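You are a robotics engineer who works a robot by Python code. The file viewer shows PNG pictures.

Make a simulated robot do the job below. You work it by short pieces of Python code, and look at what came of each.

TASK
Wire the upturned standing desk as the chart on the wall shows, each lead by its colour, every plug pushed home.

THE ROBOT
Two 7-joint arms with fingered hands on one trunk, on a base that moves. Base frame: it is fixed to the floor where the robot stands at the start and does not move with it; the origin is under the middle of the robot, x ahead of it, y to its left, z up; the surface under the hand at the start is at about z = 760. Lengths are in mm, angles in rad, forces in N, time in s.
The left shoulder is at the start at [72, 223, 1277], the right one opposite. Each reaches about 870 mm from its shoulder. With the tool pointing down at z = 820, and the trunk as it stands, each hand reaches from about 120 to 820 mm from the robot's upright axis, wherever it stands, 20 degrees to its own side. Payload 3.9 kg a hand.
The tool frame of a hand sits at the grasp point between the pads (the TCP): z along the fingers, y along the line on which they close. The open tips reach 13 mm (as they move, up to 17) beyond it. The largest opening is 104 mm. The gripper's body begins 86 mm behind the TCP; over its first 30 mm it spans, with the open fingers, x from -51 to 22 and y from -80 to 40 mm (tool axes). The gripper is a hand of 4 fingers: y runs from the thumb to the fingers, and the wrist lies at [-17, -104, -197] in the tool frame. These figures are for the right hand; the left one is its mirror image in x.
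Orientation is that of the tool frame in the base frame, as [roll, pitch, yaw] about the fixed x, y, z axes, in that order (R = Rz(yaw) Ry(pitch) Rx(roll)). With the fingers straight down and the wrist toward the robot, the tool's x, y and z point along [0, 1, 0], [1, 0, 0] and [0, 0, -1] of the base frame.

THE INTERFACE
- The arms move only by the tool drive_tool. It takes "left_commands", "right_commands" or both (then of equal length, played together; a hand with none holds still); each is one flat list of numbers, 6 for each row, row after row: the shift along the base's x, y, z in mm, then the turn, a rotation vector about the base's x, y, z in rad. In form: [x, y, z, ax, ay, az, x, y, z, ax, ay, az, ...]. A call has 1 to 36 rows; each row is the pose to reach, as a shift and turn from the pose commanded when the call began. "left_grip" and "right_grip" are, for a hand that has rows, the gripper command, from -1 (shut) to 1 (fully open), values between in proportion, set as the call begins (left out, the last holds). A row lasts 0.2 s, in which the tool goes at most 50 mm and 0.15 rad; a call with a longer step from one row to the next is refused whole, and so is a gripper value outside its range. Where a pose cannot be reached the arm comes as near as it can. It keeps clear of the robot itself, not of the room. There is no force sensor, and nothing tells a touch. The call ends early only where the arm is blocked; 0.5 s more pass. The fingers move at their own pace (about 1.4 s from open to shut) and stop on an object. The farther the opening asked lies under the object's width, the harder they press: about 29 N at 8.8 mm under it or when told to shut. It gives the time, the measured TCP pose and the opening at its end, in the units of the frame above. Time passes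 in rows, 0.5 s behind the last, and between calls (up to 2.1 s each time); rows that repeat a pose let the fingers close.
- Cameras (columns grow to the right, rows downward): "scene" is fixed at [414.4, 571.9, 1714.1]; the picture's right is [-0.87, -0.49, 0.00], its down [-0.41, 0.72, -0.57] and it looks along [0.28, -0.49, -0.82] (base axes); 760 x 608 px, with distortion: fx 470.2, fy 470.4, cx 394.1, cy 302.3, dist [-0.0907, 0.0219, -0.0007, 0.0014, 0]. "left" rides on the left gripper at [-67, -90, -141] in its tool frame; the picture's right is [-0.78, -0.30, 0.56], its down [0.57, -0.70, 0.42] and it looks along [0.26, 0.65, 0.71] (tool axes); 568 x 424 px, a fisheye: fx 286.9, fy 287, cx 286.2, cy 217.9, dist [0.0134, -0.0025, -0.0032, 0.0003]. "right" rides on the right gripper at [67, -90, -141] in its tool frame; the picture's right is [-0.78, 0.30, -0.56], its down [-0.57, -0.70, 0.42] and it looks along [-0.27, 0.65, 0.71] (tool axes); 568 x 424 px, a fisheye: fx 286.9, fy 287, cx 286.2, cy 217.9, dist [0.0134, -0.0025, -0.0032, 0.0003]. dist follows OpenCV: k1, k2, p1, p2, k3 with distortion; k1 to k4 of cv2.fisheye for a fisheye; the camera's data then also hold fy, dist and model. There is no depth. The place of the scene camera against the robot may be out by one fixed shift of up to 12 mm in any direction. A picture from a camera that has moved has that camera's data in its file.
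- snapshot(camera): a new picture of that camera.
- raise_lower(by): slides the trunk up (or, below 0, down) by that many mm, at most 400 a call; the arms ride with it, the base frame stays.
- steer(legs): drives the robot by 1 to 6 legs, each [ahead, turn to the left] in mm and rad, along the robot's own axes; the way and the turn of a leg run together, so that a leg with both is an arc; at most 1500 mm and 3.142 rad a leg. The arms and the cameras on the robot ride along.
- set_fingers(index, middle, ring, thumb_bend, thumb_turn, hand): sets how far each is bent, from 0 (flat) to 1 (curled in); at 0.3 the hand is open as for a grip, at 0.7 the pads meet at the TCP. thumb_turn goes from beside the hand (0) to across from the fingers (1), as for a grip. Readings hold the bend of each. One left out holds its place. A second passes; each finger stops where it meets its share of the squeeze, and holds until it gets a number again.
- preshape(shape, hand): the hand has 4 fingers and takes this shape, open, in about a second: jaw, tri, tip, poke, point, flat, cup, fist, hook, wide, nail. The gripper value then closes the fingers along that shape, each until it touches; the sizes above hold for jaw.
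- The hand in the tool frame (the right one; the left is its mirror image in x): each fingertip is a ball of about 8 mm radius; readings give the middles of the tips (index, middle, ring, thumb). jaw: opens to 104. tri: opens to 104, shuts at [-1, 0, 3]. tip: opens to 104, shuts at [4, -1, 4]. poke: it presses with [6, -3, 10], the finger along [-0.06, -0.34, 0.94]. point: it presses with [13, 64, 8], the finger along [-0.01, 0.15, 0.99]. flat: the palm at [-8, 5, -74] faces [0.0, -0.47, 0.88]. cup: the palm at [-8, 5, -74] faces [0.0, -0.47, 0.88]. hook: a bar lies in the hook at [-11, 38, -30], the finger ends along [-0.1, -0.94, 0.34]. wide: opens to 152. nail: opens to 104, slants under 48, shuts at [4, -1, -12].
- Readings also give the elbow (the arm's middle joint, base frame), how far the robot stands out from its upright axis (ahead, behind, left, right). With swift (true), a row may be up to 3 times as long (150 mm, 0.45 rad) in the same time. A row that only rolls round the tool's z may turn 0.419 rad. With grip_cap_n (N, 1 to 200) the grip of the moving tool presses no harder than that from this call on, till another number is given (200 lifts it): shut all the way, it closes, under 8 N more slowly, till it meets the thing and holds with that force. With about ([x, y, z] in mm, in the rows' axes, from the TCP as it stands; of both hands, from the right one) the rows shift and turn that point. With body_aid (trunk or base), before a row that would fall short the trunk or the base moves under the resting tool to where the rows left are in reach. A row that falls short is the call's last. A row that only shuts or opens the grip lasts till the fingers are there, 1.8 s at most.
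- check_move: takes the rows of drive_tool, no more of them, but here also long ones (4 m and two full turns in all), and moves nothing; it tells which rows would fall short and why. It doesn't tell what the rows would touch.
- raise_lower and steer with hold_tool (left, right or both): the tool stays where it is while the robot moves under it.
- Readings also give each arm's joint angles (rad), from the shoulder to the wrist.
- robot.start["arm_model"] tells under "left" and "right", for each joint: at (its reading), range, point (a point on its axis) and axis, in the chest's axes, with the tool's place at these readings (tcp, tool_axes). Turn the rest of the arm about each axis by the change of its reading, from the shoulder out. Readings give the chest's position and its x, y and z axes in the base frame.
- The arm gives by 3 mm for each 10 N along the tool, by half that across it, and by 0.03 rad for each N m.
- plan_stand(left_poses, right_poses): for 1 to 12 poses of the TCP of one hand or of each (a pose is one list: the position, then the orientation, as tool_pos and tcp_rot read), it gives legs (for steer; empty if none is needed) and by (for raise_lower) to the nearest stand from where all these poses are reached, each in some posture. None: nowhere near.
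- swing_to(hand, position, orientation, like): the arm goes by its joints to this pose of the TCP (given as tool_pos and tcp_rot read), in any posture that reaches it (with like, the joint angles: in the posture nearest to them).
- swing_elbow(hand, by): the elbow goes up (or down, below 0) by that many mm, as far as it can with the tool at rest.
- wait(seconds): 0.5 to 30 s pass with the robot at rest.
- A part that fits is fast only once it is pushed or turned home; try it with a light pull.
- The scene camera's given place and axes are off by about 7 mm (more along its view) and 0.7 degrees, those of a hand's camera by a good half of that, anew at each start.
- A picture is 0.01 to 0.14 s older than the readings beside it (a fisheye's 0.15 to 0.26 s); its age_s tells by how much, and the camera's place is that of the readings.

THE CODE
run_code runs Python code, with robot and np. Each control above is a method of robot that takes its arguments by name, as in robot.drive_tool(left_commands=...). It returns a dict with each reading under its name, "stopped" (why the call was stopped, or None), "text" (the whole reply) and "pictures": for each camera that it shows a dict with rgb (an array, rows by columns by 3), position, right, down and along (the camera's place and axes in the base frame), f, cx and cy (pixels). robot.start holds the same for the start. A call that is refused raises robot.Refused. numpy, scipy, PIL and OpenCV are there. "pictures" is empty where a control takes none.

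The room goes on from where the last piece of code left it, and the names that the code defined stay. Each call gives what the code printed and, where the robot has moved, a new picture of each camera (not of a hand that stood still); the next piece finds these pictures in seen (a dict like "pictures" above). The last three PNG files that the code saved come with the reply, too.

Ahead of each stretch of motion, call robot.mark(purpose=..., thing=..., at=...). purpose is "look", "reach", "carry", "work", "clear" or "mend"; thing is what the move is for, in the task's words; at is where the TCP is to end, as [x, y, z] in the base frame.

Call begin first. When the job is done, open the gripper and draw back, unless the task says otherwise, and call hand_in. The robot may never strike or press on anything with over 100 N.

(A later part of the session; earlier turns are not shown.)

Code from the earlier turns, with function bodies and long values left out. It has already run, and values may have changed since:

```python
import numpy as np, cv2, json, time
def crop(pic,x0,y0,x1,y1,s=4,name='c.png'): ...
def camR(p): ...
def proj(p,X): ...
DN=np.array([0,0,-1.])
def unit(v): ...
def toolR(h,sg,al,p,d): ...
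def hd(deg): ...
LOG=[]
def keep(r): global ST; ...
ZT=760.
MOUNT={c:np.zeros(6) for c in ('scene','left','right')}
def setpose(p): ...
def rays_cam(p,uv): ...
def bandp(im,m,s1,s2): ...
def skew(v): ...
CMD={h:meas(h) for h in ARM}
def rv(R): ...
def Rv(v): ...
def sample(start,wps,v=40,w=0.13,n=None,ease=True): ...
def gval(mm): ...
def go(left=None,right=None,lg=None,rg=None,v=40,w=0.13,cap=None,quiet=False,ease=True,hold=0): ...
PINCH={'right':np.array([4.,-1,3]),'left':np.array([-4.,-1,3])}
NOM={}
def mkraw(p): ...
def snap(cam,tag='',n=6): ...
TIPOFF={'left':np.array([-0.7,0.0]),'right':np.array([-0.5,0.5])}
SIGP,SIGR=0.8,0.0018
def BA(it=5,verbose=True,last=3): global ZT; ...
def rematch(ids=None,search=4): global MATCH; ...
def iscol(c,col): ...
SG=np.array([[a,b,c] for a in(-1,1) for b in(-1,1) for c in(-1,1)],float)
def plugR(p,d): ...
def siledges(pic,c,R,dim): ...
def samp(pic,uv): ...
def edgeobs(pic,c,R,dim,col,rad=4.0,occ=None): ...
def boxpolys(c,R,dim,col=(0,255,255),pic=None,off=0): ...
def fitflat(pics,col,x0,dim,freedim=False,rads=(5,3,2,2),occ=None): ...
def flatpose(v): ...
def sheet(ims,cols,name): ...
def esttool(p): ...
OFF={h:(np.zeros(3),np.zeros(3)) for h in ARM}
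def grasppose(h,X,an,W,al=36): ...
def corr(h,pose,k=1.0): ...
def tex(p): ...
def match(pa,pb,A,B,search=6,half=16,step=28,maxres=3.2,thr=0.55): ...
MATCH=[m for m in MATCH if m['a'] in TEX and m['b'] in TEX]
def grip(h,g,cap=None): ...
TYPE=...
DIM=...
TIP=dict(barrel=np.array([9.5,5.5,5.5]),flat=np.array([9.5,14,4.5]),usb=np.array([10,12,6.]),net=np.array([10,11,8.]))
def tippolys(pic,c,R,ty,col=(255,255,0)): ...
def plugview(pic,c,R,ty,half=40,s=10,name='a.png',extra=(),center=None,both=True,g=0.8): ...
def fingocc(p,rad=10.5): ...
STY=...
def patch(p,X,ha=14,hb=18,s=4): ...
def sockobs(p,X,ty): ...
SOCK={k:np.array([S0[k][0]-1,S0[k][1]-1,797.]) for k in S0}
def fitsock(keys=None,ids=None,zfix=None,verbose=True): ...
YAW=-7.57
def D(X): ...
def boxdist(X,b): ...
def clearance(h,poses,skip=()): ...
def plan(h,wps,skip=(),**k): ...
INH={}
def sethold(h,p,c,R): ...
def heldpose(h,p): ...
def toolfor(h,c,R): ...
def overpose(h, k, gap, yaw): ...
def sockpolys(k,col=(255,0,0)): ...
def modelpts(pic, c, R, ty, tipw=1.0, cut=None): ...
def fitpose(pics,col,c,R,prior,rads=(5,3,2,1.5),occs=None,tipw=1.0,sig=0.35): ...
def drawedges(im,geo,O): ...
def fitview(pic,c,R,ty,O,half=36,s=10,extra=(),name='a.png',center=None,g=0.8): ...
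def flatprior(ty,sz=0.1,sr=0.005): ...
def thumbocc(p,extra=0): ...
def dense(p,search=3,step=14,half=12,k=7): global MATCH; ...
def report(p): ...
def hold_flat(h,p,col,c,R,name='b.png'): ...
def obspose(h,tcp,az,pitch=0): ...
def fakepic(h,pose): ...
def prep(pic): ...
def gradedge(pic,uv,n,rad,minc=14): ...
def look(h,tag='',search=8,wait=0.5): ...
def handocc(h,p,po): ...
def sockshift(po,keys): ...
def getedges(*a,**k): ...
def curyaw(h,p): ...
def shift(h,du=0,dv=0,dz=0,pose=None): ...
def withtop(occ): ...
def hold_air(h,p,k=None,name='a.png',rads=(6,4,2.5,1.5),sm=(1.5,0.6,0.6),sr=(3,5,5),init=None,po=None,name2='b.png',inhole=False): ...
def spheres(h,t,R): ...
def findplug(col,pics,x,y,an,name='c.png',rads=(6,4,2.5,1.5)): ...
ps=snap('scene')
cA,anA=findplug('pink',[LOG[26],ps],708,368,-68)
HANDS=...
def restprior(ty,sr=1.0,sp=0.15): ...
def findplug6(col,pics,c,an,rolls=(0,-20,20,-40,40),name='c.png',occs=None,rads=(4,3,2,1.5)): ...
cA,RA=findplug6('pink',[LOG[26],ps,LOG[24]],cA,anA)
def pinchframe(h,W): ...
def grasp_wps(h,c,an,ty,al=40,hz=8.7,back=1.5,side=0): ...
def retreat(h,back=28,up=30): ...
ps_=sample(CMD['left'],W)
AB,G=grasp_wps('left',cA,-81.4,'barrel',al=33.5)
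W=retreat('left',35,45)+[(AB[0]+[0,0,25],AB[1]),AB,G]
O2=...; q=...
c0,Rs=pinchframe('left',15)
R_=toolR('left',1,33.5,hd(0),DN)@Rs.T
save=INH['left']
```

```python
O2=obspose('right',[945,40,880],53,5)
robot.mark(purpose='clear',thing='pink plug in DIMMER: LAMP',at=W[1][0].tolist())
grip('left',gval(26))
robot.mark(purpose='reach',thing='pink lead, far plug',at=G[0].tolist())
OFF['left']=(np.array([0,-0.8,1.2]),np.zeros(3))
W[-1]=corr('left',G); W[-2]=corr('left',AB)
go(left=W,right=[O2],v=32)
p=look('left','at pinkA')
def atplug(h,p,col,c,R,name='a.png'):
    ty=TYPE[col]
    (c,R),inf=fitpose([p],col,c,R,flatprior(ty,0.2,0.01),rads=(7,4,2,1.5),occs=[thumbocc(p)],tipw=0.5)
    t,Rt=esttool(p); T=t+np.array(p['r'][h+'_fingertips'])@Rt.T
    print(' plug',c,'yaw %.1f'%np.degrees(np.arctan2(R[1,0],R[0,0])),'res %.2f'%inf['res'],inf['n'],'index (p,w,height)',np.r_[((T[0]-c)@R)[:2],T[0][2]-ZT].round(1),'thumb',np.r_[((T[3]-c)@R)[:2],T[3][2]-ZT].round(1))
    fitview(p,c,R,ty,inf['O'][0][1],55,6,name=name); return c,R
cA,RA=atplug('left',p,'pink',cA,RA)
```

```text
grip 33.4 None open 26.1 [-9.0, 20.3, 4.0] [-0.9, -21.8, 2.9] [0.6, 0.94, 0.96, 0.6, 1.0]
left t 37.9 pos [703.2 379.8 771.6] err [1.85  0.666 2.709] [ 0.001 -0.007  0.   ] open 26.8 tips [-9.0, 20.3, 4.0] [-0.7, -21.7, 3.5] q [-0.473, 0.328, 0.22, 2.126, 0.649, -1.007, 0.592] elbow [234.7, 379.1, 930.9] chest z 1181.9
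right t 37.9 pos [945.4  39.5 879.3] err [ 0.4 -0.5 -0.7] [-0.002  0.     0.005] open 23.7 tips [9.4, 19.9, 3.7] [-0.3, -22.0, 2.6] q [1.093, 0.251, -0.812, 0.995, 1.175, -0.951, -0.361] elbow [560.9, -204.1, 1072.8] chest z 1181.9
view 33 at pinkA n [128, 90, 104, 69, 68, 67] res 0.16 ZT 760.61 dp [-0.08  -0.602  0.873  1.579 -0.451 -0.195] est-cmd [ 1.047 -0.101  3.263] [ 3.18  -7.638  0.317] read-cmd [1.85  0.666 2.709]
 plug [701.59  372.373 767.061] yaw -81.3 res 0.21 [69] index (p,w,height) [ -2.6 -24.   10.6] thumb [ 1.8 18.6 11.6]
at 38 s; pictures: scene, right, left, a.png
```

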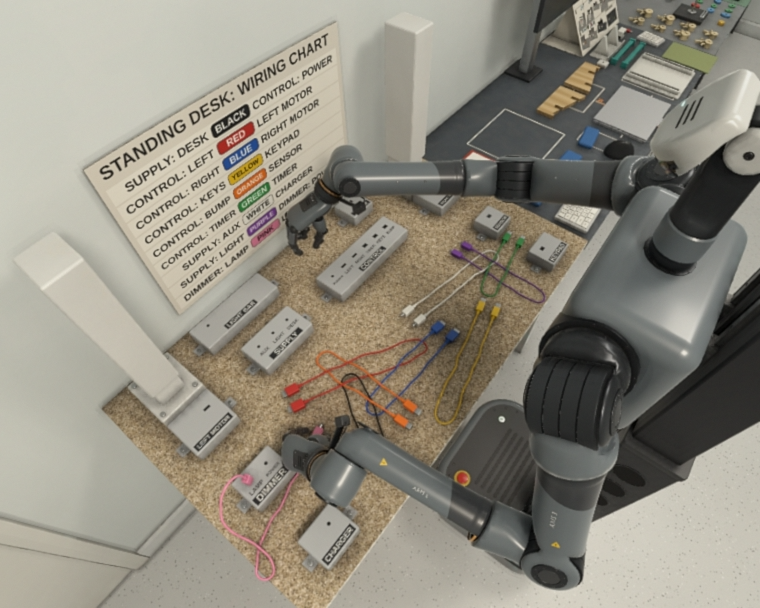

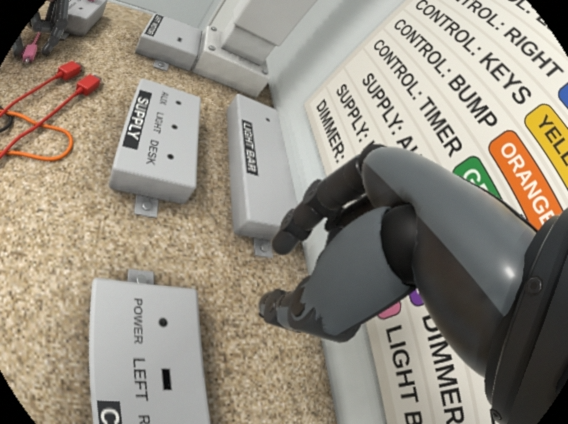

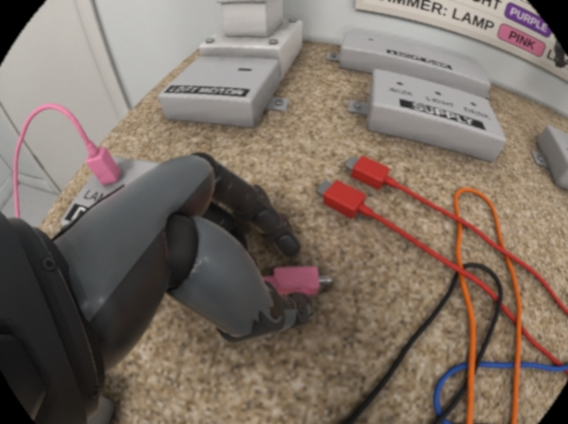

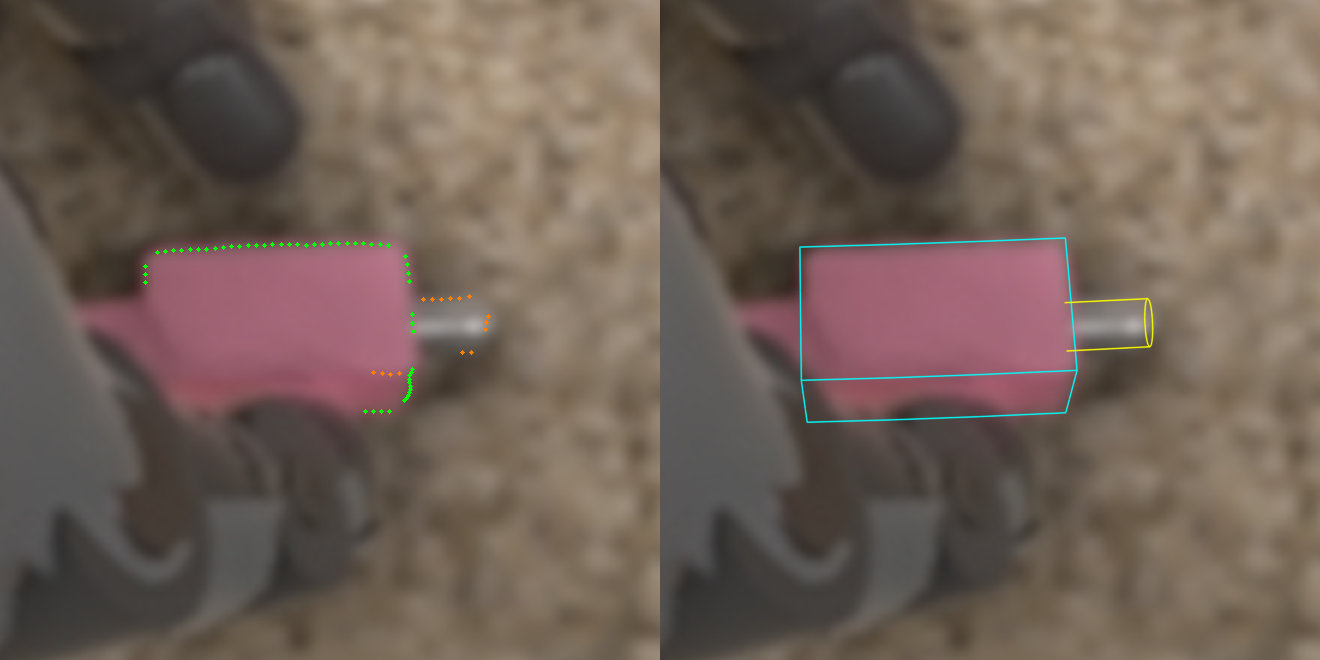

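```python
def closeon(h,d=(0,0,0),cap=29):
    pose=(CMD[h][0]+np.asarray(d,float),CMD[h][1])
    go(**{h:[pose],h[0]+'g':-1.0},cap=cap,hold=2)
closeon('left',-1.5*hd(-81.3+90)+[0,0,2.2],cap=25)
p=look('left','closed pinkA'); print(ST['left_opening'],ST['left_fingertips'])
hold_flat('left',p,'pink',cA,RA,name='a.png')
fitsock(['lightbar'],zfix=36)
```

```text
left t 39.5 pos [699.1 378.2 771.9] err [-0.767 -0.707  0.809] [0.    0.001 0.001] open 10.5 tips [-7.8, 10.5, 3.8] [0.5, -14.1, 2.8] q [-0.478, 0.328, 0.22, 2.135, 0.649, -1.018, 0.597] elbow [233.1, 378.3, 930.3] chest z 1181.7
view 34 closed pinkA n [151, 132, 99, 110, 72, 71] res 0.13 ZT 760.60 dp [ 0.03  -0.095  0.193  1.018  0.002 -0.192] est-cmd [ 0.101 -0.434  1.73 ] [1.569 1.572 0.319] read-cmd [ 1.133 -0.107  1.309]
10.4 [[-7.8, 10.5, 3.8], [11.0, -3.7, -53.8], [30.0, -7.1, -60.5], [2.0, -14.6, 1.9]]
in hand [-1.183 -0.628  7.861] tips in plug frame [ -1.012 -12.413  -5.387] [-0.934 14.599 -5.184]
 flat fit [700.853 373.118 766.979] yaw -85.9 tilt [-0.464 -0.412] res 0.14 [52]
lightbar [1057.049  298.278  796.604] h 36.00 [(0, 0.2), (10, 0.1)] [6.2 5.5]
at 40 s; pictures: scene, left, a.png
```

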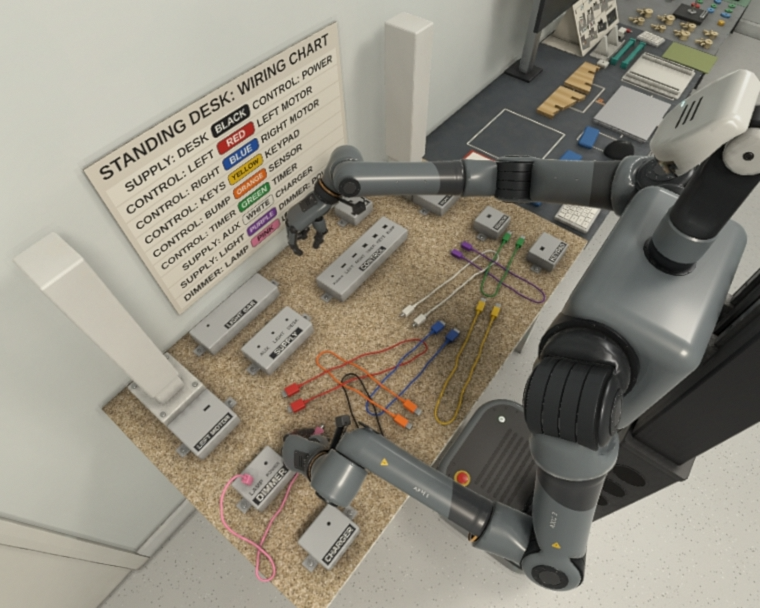

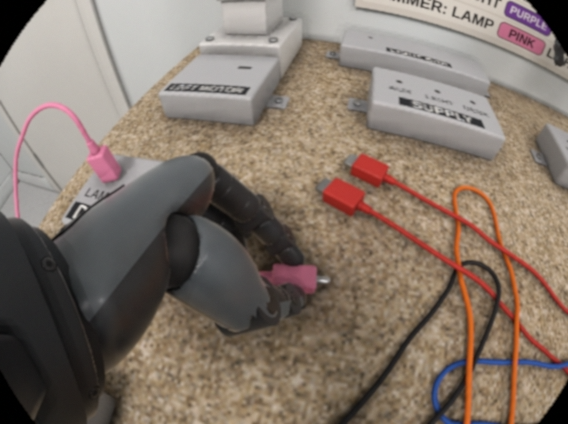

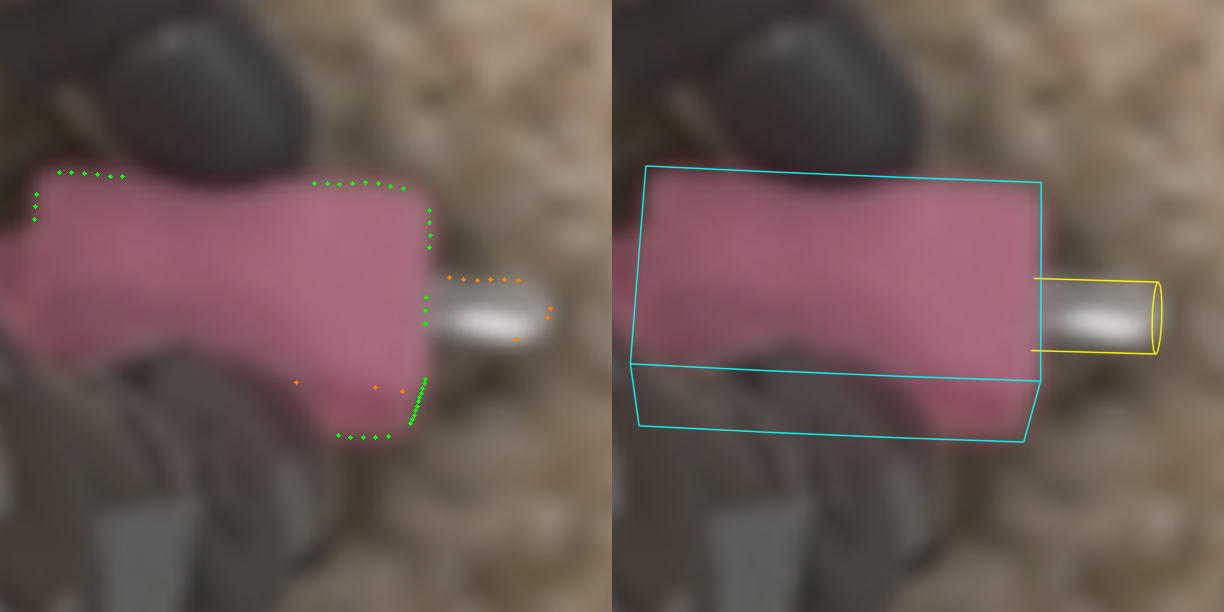

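```python
def blend(a,b,t,dz=0,tr=None): return (a[0]*(1-t)+b[0]*t+[0,0,dz],Rv(rv(b[1]@a[1].T)*(t if tr is None else tr))@a[1])
def carry_wps(h,k,yaw,gap=11,lift=50,mid=(0.45,70,0.6),over=30):
    H=overpose(h,k,gap,yaw); L=(CMD[h][0]+[0,0,lift],CMD[h][1]); H1=(H[0]+[0,0,over],H[1])
    return [L]+([blend(L,H1,mid[0],mid[1],mid[2])] if mid else [])+[H1,H]
W=carry_wps('left','lightbar',YAW+9,mid=(0.35,85,0.6))
plan('left',W)
robot.mark(purpose='carry',thing='pink plug to LIGHT BAR',at=W[-1][0].tolist())
go(left=W,v=35)
po=look('right','observe lightbar'); p=look('left','over lightbar',wait=0); fitsock(['lightbar','s_aux','s_light','s_desk','lmotor','c_power','c_left'],zfix=36)
c,R=hold_air('left',p,'lightbar',po=sockshift(po,['lightbar']))
```

```text
clear: [('ringPIP', (13.4, 'dimmer', 0)), ('ringK', (28.4, 'dimmer', 0)), ('thumbIP', (29.3, 'lightbar', 19)), ('midPIP', (30.9, 'dimmer', 0)), ('flange', (33.7, 'Lcol', 19))]
 ik: maxerr 0.0 0.000 minmargin 0.25 qend [ 0.569  0.618 -0.145  0.995  1.818 -0.64  -2.147] elbow [ 537.  394. 1003.]
  20 rows; every row is in reach
left t 44.7 pos [1049.7  298.5  836.2] err [-1.538 -0.09   0.144] [-0.001  0.001 -0.001] open 10.5 tips [-7.8, 10.5, 3.8] [-2.0, -15.9, 3.0] q [0.569, 0.651, -0.194, 1.002, 1.876, -0.62, -2.15] elbow [537.0, 398.6, 1004.2] chest z 1181.3
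view 35 observe lightbar n [63, 61, 61, 83, 97, 113] res 0.20 ZT 760.56 dp [-0.255  0.972 -0.094  0.843  0.428 -0.092] est-cmd [ 0.309  0.919 -0.802] [-2.882  0.424  4.82 ] read-cmd [ 0.6 -0.4 -0.9]
view 36 over lightbar n [33, 31, 27, 23, 24] res 0.28 ZT 760.66 dp [-1.203  0.781 -0.664 -1.418  0.242 -0.759] est-cmd [-2.431  0.92  -0.29 ] [-0.963  3.68  -1.06 ] read-cmd [-1.238  0.01  -0.156]
lightbar [1057.526  297.988  796.666] h 36.00 [(0, 0.11), (10, 0.01), (35, 0.2)] [6.5 7.5]
s_aux [919.822 280.848 796.763] h 36.10 [(0, 0.02), (7, 0.07), (8, 0.06), (10, 0.01), (11, 0.1), (15, 0.07), (16, 0.04), (17, 0.04), (33, 0.05), (34, 0.06), (35, 0.11), (36, 0.57)] [6.  6.2]
s_light [914.086 236.383 796.678] h 36.02 [(0, 0.03), (7, 0.02), (8, 0.03), (10, 0.04), (11, 0.05), (15, 0.05), (16, 0.07), (17, 0.07), (33, 0.07), (34, 0.07), (35, 0.21)] [5.2 5.5]
s_desk [908.13  191.922 796.672] h 36.01 [(0, 0.07), (7, 0.05), (8, 0.04), (10, 0.01), (11, 0.03), (15, 0.05), (16, 0.03), (17, 0.06), (33, 0.09), (34, 0.07), (35, 0.14)] [5.8 5.8]
lmotor [922.407 451.313 796.664] h 36.00 [(0, 0.02), (15, 0.17), (16, 0.04), (17, 0.04), (33, 0.12), (34, 0.06)] [ 5.5 14.5]
c_power [887.314  33.789 796.661] h 36.00 [(0, 0.06), (2, 0.07), (7, 0.14), (8, 0.06), (10, 0.1), (11, 0.05), (35, 0.21)] [6.  6.2]
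c_left [881.825  -7.699 796.66 ] h 36.00 [(0, 0.03), (2, 0.06), (7, 0.2), (8, 0.03), (10, 0.12), (11, 0.03), (35, 0.21)] [ 5.2 15. ]
 socket residuals in observer [[0.06, -0.19]]
 own res 0.09 [53] turn in hand [ -1.9   3.  -10.6] slip [ 0.73  0.28 -0.12] sd tip [0.08 0.28 0.62] sd rot [1.5 1.1 0.6]
    tip-socket: u -4.68 v -3.94 up 9.42 gap under body 18.42 lean u -1.4 v -11.0 deg yaw-desk 10.5
 two res 0.10 [55, 6] turn in hand [ -1.4   3.6 -10.4] slip [0.83 0.1  0.21] sd tip [0.09 0.24 0.53] sd rot [1.4 1.  0.6]
    tip-socket: u -5.26 v -3.81 up 9.46 gap under body 18.46 lean u -1.9 v -10.9 deg yaw-desk 10.1
at 45 s; pictures: scene, left, b.png, a.png
```

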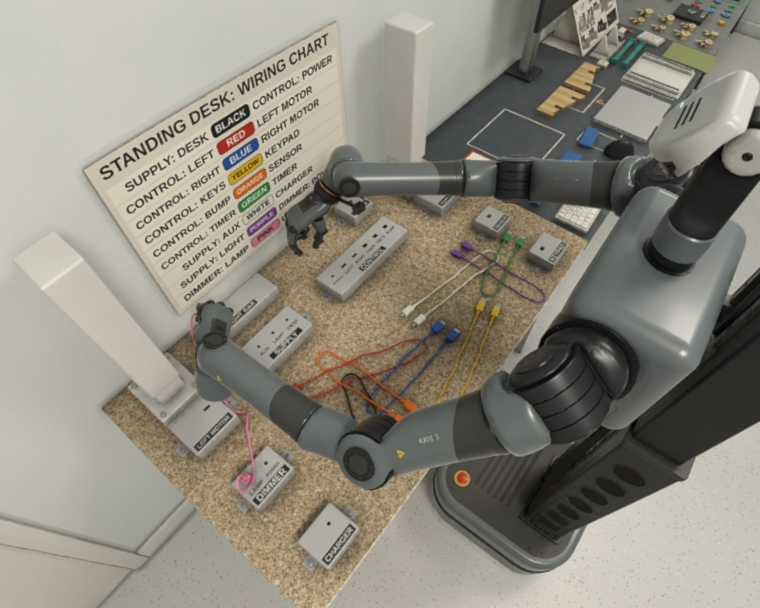

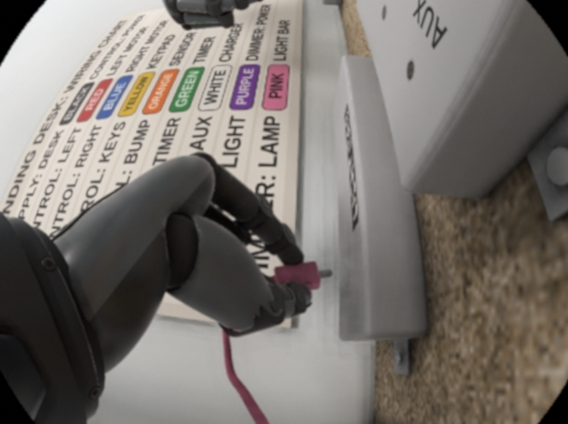

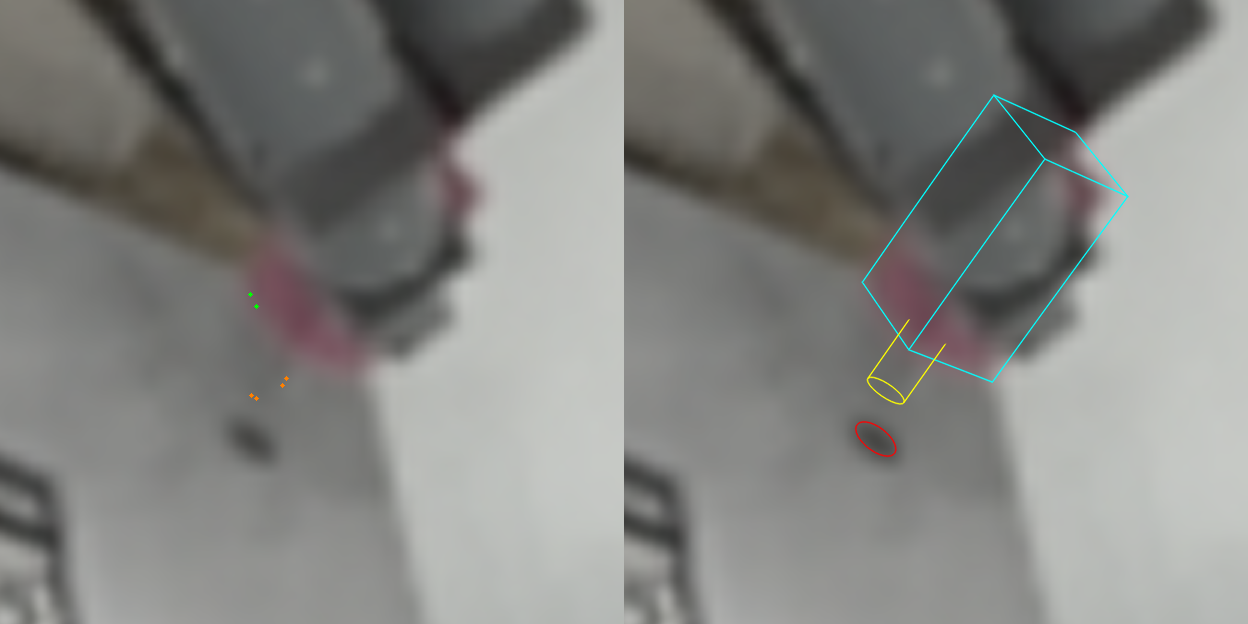

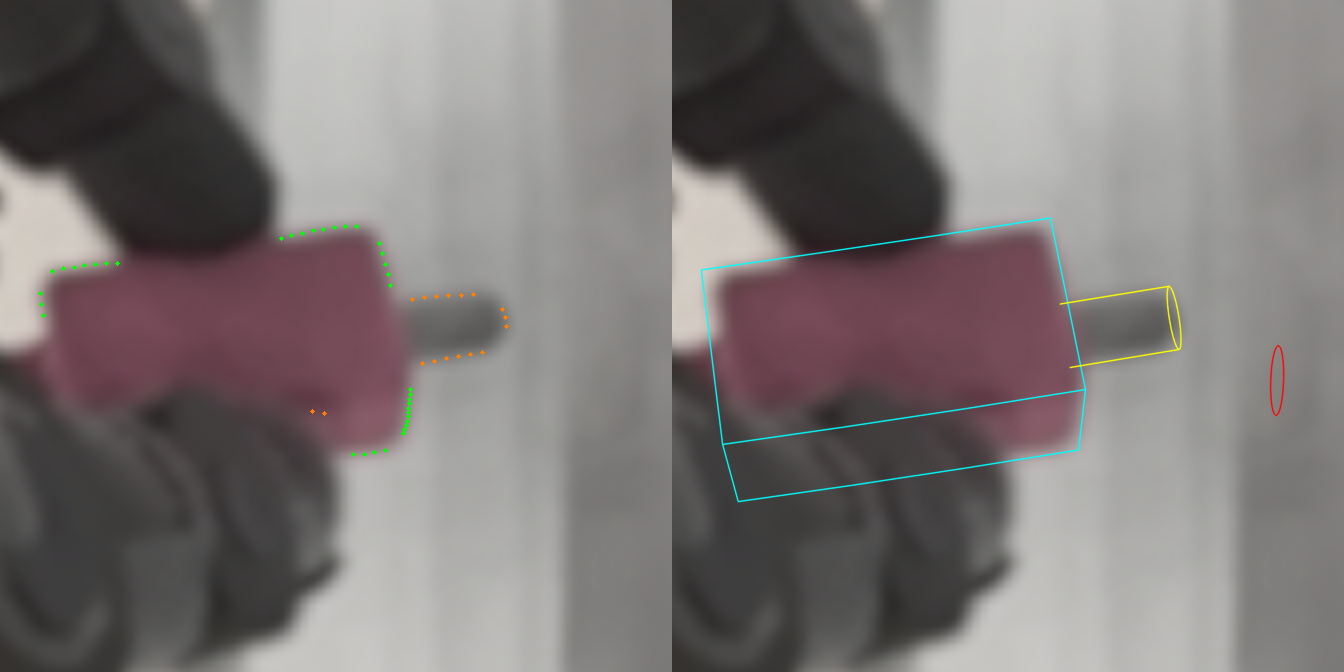

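```python
def aimpose(h,k,gap,yaw,lean_w=0,lean_d=0):
    # plug's metal end at 'gap' over the socket's middle; turned about its d axis by lean_w and about w by lean_d (deg)
    ty=STY[k]; R=plugR(DN,hd(yaw))@Rv(np.radians([0,lean_d,lean_w])); e=SOCK[k]-R[:,0]*gap if gap<0 else SOCK[k]+[0,0,gap]
    return toolfor(h,e-R[:,0]*(TIP[ty][0]+DIM[ty][0]/2),R)
yaw=curyaw('left',p)
H=corr('left',aimpose('left','lightbar',1.8,yaw,lean_w=-4)); print(H[0]-CMD['left'][0],np.degrees(rv(H[1]@CMD['left'][1].T)))
plan('left',[H])
robot.mark(purpose='carry',thing='pink plug to LIGHT BAR',at=H[0].tolist())
go(left=[H],v=5,w=0.04)
p=look('left','at lightbar'); po=look('right','observe lightbar',wait=0); fitsock(['lightbar'],ids=[0,10,35],zfix=36)
c,R=hold_air('left',p,'lightbar',po=sockshift(po,['s_aux']),sr=(3,5,10))
crop(snap('scene'),160,280,320,520,5,'c.png')
```

```text
[ 3.864 -0.311 -7.57 ] [ 6.567 -3.587 -0.196]
 clear: [('thumbIP', (23.9, 'lightbar', 1)), ('idxDIP', (28.2, 'lightbar', 1)), ('cam', (31.8, 'supply', 1)), ('flange', (36.6, 'Lcol', 0)), ('thumbbase', (37.5, 'lightbar', 1))]
 ik: maxerr 0.0 0.000 minmargin 0.78 qend [ 0.559  0.598 -0.155  1.011  1.75  -0.596 -2.224] elbow [536. 390. 998.]
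  2 rows; every row is in reach
left t 46.6 pos [1054.7  298.8  827.1] err [-0.402  0.521 -1.386] [-0.     0.002  0.001] open 12.2 tips [-8.1, 11.1, 4.2] [-0.5, -14.6, 2.2] q [0.567, 0.632, -0.215, 1.009, 1.819, -0.567, -2.232] elbow [535.8, 393.5, 1004.0] chest z 1181.3
view 37 at lightbar n [36, 40, 38, 33, 6, 25] res 0.28 ZT 760.66 dp [-0.762  0.084  0.199 -0.804  0.178 -0.316] est-cmd [-1.893  0.066 -0.259] [-2.991  2.791  1.244] read-cmd [-0.502  0.521 -1.186]
view 38 observe lightbar n [160, 62, 60, 60, 81, 91] res 0.12 ZT 760.63 dp [-0.145  0.781 -0.077  0.704  0.276 -0.08 ] est-cmd [ 0.435  0.604 -0.778] [-3.023  0.311  4.76 ] read-cmd [ 0.6 -0.5 -0.9]
lightbar [1057.656  297.94   796.638] h 36.00 [(0, 0.11), (10, 0.01), (35, 0.2)] [6.5 7.5]
 socket residuals in observer [[-0.04, 0.01]]
 own res 0.11 [52] turn in hand [-1.6 -0.7 -5.3] slip [ 0.55 -0.3  -0.37] sd tip [0.09 0.32 0.67] sd rot [1.5 1.2 0.7]
    tip-socket: u 3.29 v 1.21 up 3.05 gap under body 12.05 lean u 4.2 v 1.7 deg yaw-desk 10.3
 two res 0.18 [52, 7] turn in hand [-1.4 -1.9 -5.8] slip [ 0.53 -0.61  0.24] sd tip [0.08 0.3  0.63] sd rot [1.5 1.1 0.7]
    tip-socket: u 3.12 v 1.23 up 3.13 gap under body 12.13 lean u 5.4 v 1.3 deg yaw-desk 10.0
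at 48 s; pictures: scene, left, b.png, a.png, c.png
```

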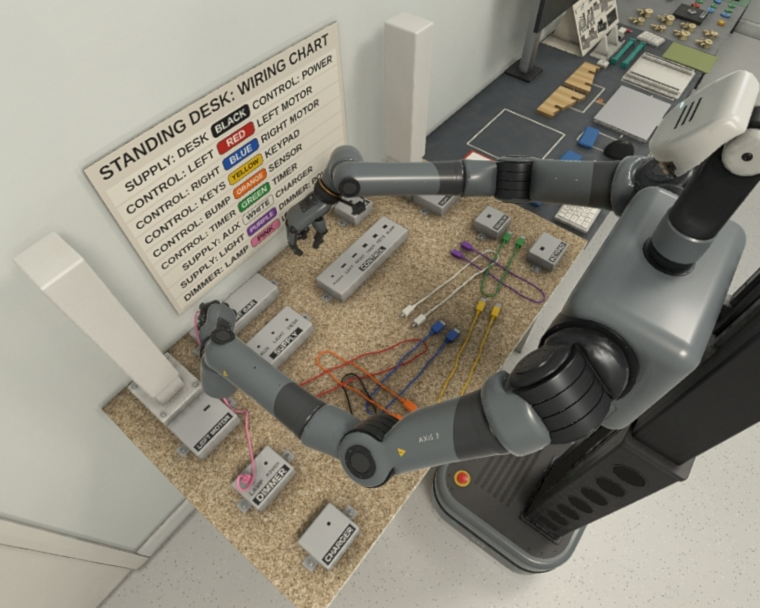

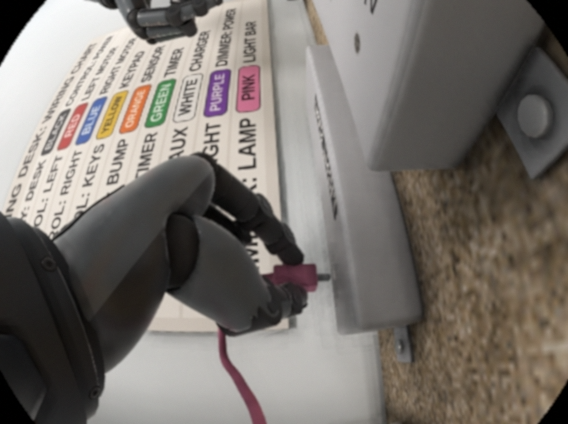

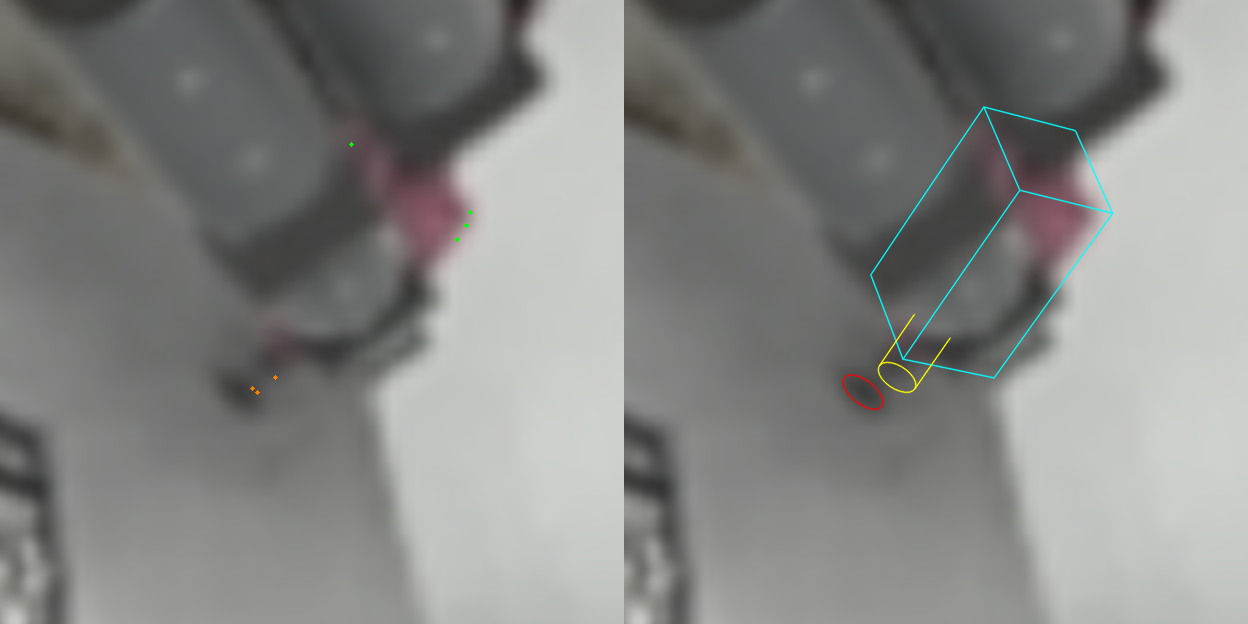

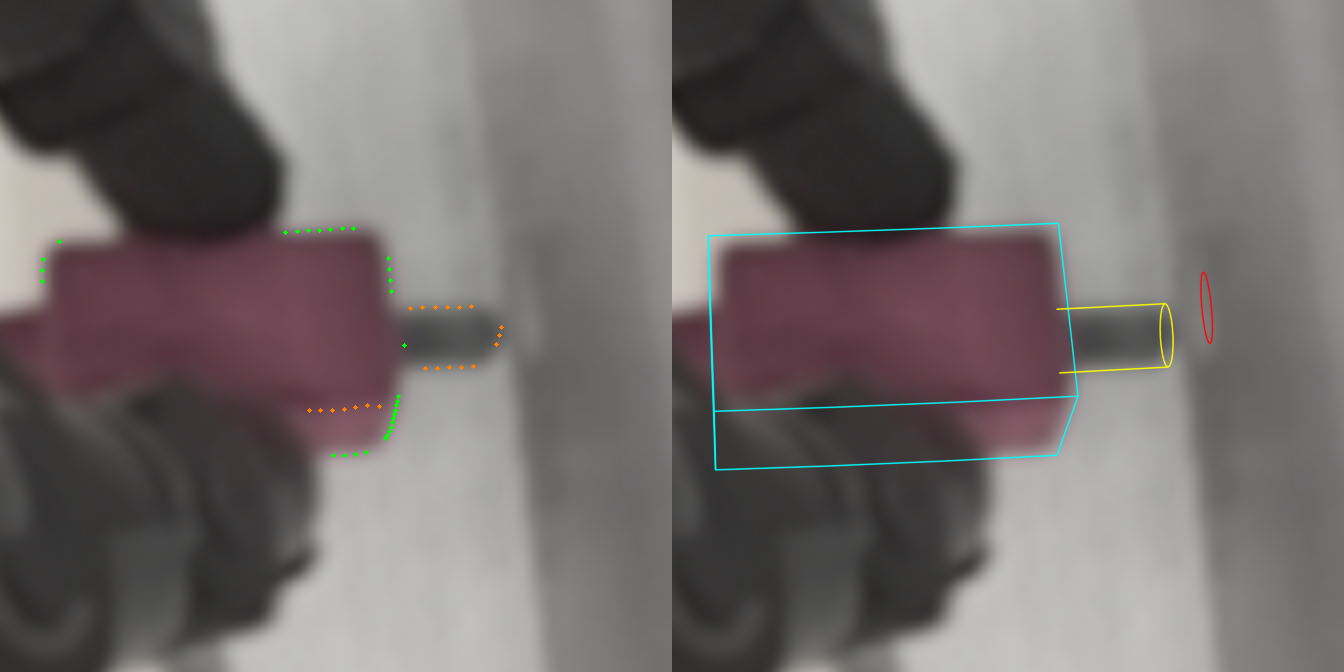

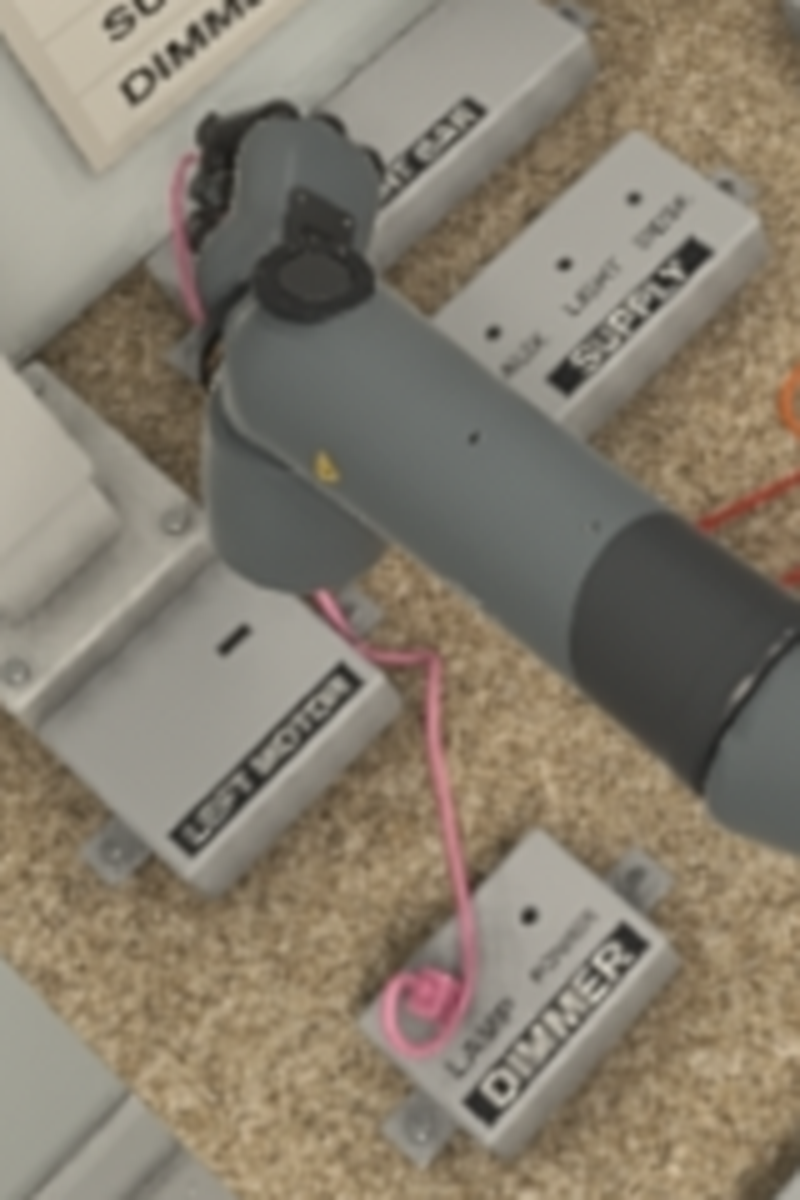

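```python
UW=1046.; WYAW=YAW
WZ=np.arange(1330,820,-1.); WV=np.arange(520,-160,-1.); WZg,WVg=np.meshgrid(WZ,WV,indexing='ij')
def wallpts(z,v,uw,wy): return uw*hd(wy)+v[...,None]*hd(wy+90)+z[...,None]*np.array([0,0,1.])
def wtex(p):
    X=wallpts(WZg,WVg,UW,WYAW); c=X-p['position']; dist=np.linalg.norm(c,axis=-1); uv=proj(p,X).astype(np.float32); front=(c@p['along'])/dist>0.3
    rgb=p['rgb'].astype(np.float32); g=rgb.mean(-1); loc=cv2.dilate(cv2.GaussianBlur(g,(0,0),1),np.ones((9,9),np.uint8))
    m=((loc>0.62*np.percentile(g,92))).astype(np.uint8); m[:4]=0; m[-4:]=0; m[:,:4]=0; m[:,-4:]=0; m=cv2.erode(m,np.ones((11,11),np.uint8))
    im=cv2.remap((g/255)**1.6,uv[...,0],uv[...,1],cv2.INTER_CUBIC); m=(cv2.remap(m,uv[...,0],uv[...,1],cv2.INTER_NEAREST)*front).astype(np.float32)
    res=dist/p['f']/np.sqrt(np.maximum(np.abs(c@hd(WYAW))/dist,0.02))
    q={k:p[k] for k in ('position','right','down','along','f','fy','cx','cy','dist','model','id')}; f=bandp(im,m,1.5,7)
    return im,m,res.astype(np.float32),q,(UW,WYAW),f,(cv2.blur(m,(41,41))>0.97)&(cv2.blur(f*f,(41,41))>0.02**2)
def wmatch(pa,pb,A,B,search=5,half=20,step=36,maxres=3.2,thr=0.75):
    fa,fb=A[5],B[5]; out=[]; ok=A[6]&B[6]&(A[2]<maxres)&(B[2]<maxres); e=half+search+1
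    for i in range(e,fa.shape[0]-e,step):
        for j in range(e,fa.shape[1]-e,step):
            if not ok[i,j]: continue
            c=cv2.matchTemplate(fb[i-half-search:i+half+search+1,j-half-search:j+half+search+1],fa[i-half:i+half+1,j-half:j+half+1],cv2.TM_CCOEFF_NORMED)
            a,b=np.unravel_index(c.argmax(),c.shape)
            if c[a,b]<thr or a in(0,2*search) or b in (0,2*search): continue
            w=c[a-1:a+2,b-1:b+2]; gv=np.array([w[2,1]-w[0,1],w[1,2]-w[1,0]])/2
            H=np.array([[w[2,1]+w[0,1]-2*w[1,1],(w[2,2]+w[0,0]-w[0,2]-w[2,0])/4],[0,w[1,2]+w[1,0]-2*w[1,1]]]); H[1,0]=H[0,1]
            ev=np.linalg.eigvalsh(-H)
            if ev[0]<0.15*ev[1] or ev[0]<=0: continue
            dd=-np.linalg.solve(H,gv)
            if np.abs(dd).max()>1: continue
            out.append((WZ[i],WV[j],WZ[i]-(a-search+dd[0]),WV[j]-(b-search+dd[1]),c[a,b],max(A[2][i,j],B[2][i,j])))
    if len(out)<4: return None
    o=np.array(out)
    ua=proj(A[3],wallpts(o[:,0],o[:,1],*A[4])); ub=proj(B[3],wallpts(o[:,2],o[:,3],*B[4]))
    return dict(a=pa['id'],b=pb['id'],ra=rays_cam(pa,ua),rb=rays_cam(pb,ub),w=1/(0.15+0.12*o[:,5]),d=o[:,2:4]-o[:,:2],wall=True)
def BA(it=5,verbose=True,last=3):
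    global ZT,UW,WYAW
    ids=sorted({m['a'] for m in MATCH}|{m['b'] for m in MATCH}); ids=[i for i in ids if LOG[i]['cam']!='scene']
    cams=['scene','left','right']; N=21+6*len(ids); off={i:21+6*k for k,i in enumerate(ids)}
    for i in ids: LOG[i].setdefault('dp',np.zeros(6))
    def one(p,rc,wall):
        R=camR(p).T; r=rc@R.T
        n,o,E=(hd(WYAW),UW,np.array([[0,0,1.],hd(WYAW+90)])) if wall else (np.array([0,0,1.]),ZT,np.eye(3)[:2])
        rn=r@n; t=(o-p['position']@n)/rn; X=p['position']+r*t[:,None]; Jz=(r@E.T)/rn[:,None]
        Jt=E[None]-Jz[:,:,None]*n[None,None,:]; Jr=-Jt@skew(r*t[:,None])
        k0=6*cams.index(p['cam']); idx=list(range(k0,k0+6)); J=[Jt@R,Jr@R,Jz[...,None]]
        if wall: idx+=[19,20]; J+=[(Jz*(-(X@E[1]))[:,None])[...,None]]
        else: idx+=[18]
        if p['id'] in off: idx+=list(range(off[p['id']],off[p['id']]+6)); J+=[Jt,Jr]
        return X@E.T,np.concatenate(J,2),idx
    for k in range(it):
        H=np.zeros((N,N)); g=np.zeros(N); rs=[]
        for m in MATCH:
            wl=m.get('wall',False); Xa,Ja,ia=one(LOG[m['a']],m['ra'],wl); Xb,Jb,ib=one(LOG[m['b']],m['rb'],wl)
            e=Xa-Xb; n=np.linalg.norm(e,axis=1); m['e']=n; rs.append(n)
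            w=m['w']**2/(1+(n*m['w']/(1.5 if k>0 else 8))**2)
            J=np.concatenate([Ja,-Jb],2).reshape(len(e)*2,-1); idx=np.array(ia+ib); W=np.repeat(w,2)
            np.add.at(H,(idx[:,None],idx[None,:]),J.T@(J*W[:,None])); np.add.at(g,idx,J.T@(W*e.ravel()))
        x=np.zeros(N); s=np.zeros(N)
        for c,cn in enumerate(cams):
            x[6*c:6*c+6]=MOUNT[cn]; s[6*c:6*c+6]=[8]*3+[0.01]*3 if c==0 else [2.5]*3+[0.005]*3
            if c:
                v=NOM[cn][1].T@(PINCH[cn]-NOM[cn][0]); f=lambda m_: (lambda u:287*u[:2]/u[2])(Rv(m_[3:]).T@(v-m_[:3]))
                e=f(MOUNT[cn])-f(np.zeros(6))-TIPOFF[cn]; J=np.stack([(f(MOUNT[cn]+1e-5*np.eye(6)[j])-f(MOUNT[cn]))/1e-5 for j in range(6)],1)
                H[6*c:6*c+6,6*c:6*c+6]+=J.T@J/0.8**2; g[6*c:6*c+6]+=J.T@e/0.8**2
        x[18]=ZT-760; s[18]=5; x[19]=UW-1046; s[19]=30; x[20]=np.radians(WYAW-YAW); s[20]=0.02
        for i in ids: x[off[i]:off[i]+6]=LOG[i]['dp']; s[off[i]:off[i]+6]=np.array([SIGP]*3+[SIGR]*3)*LOG[i].get('loose',1)
        H+=np.diag(1/s**2); g+=x/s**2; dx=-np.linalg.solve(H,g)
        for c,cn in enumerate(cams): MOUNT[cn]=MOUNT[cn]+dx[6*c:6*c+6]
        ZT+=dx[18]; UW+=dx[19]; WYAW+=np.degrees(dx[20])
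        for i in ids: LOG[i]['dp']=LOG[i]['dp']+dx[off[i]:off[i]+6]
        for p in LOG: setpose(p)
    if verbose:
        sd=np.sqrt(np.diag(np.linalg.inv(H))); wl=[m['e'] for m in MATCH if m.get('wall')]
        print('median res %.3f wall %.3f ZT %.2f UW %.2f WYAW %.2f'%(np.median(np.concatenate(rs)),np.median(np.concatenate(wl)) if wl else 0,ZT,UW,WYAW))
        if verbose>1:
            for c,cn in enumerate(cams): print(cn,MOUNT[cn]*[1,1,1,1e3,1e3,1e3],sd[6*c:6*c+6]*[1,1,1,1e3,1e3,1e3])
        for i in ids[-last:]: print(i,LOG[i]['cam'],LOG[i]['tag'],LOG[i]['dp']*[1,1,1,1e3,1e3,1e3])
ref=[0,1,2,7,8,10,11,15,35]
ims=[]
for UW in (1040,1050,1060):
    a,b=wtex(LOG[0]),wtex(LOG[8]); m=wmatch(LOG[0],LOG[8],a,b,search=14); print(UW,None if m is None else (len(m['d']),np.median(m['d'],0),m['d'].std(0)))
sheet([np.clip(t[0]*255*(0.5+0.5*t[6]),0,255).astype(np.uint8) for t in [wtex(LOG[i]) for i in (0,8,35,37)]],2,'a.png')
```

```text
1040 (5, array([-11.964, -11.74 ]), array([2.074, 5.346]))
1050 (35, array([-4.842, -7.219]), array([1.171, 1.048]))
1060 (35, array([0.978, 0.711]), array([0.14 , 0.452]))
at 48 s; pictures: a.png
```

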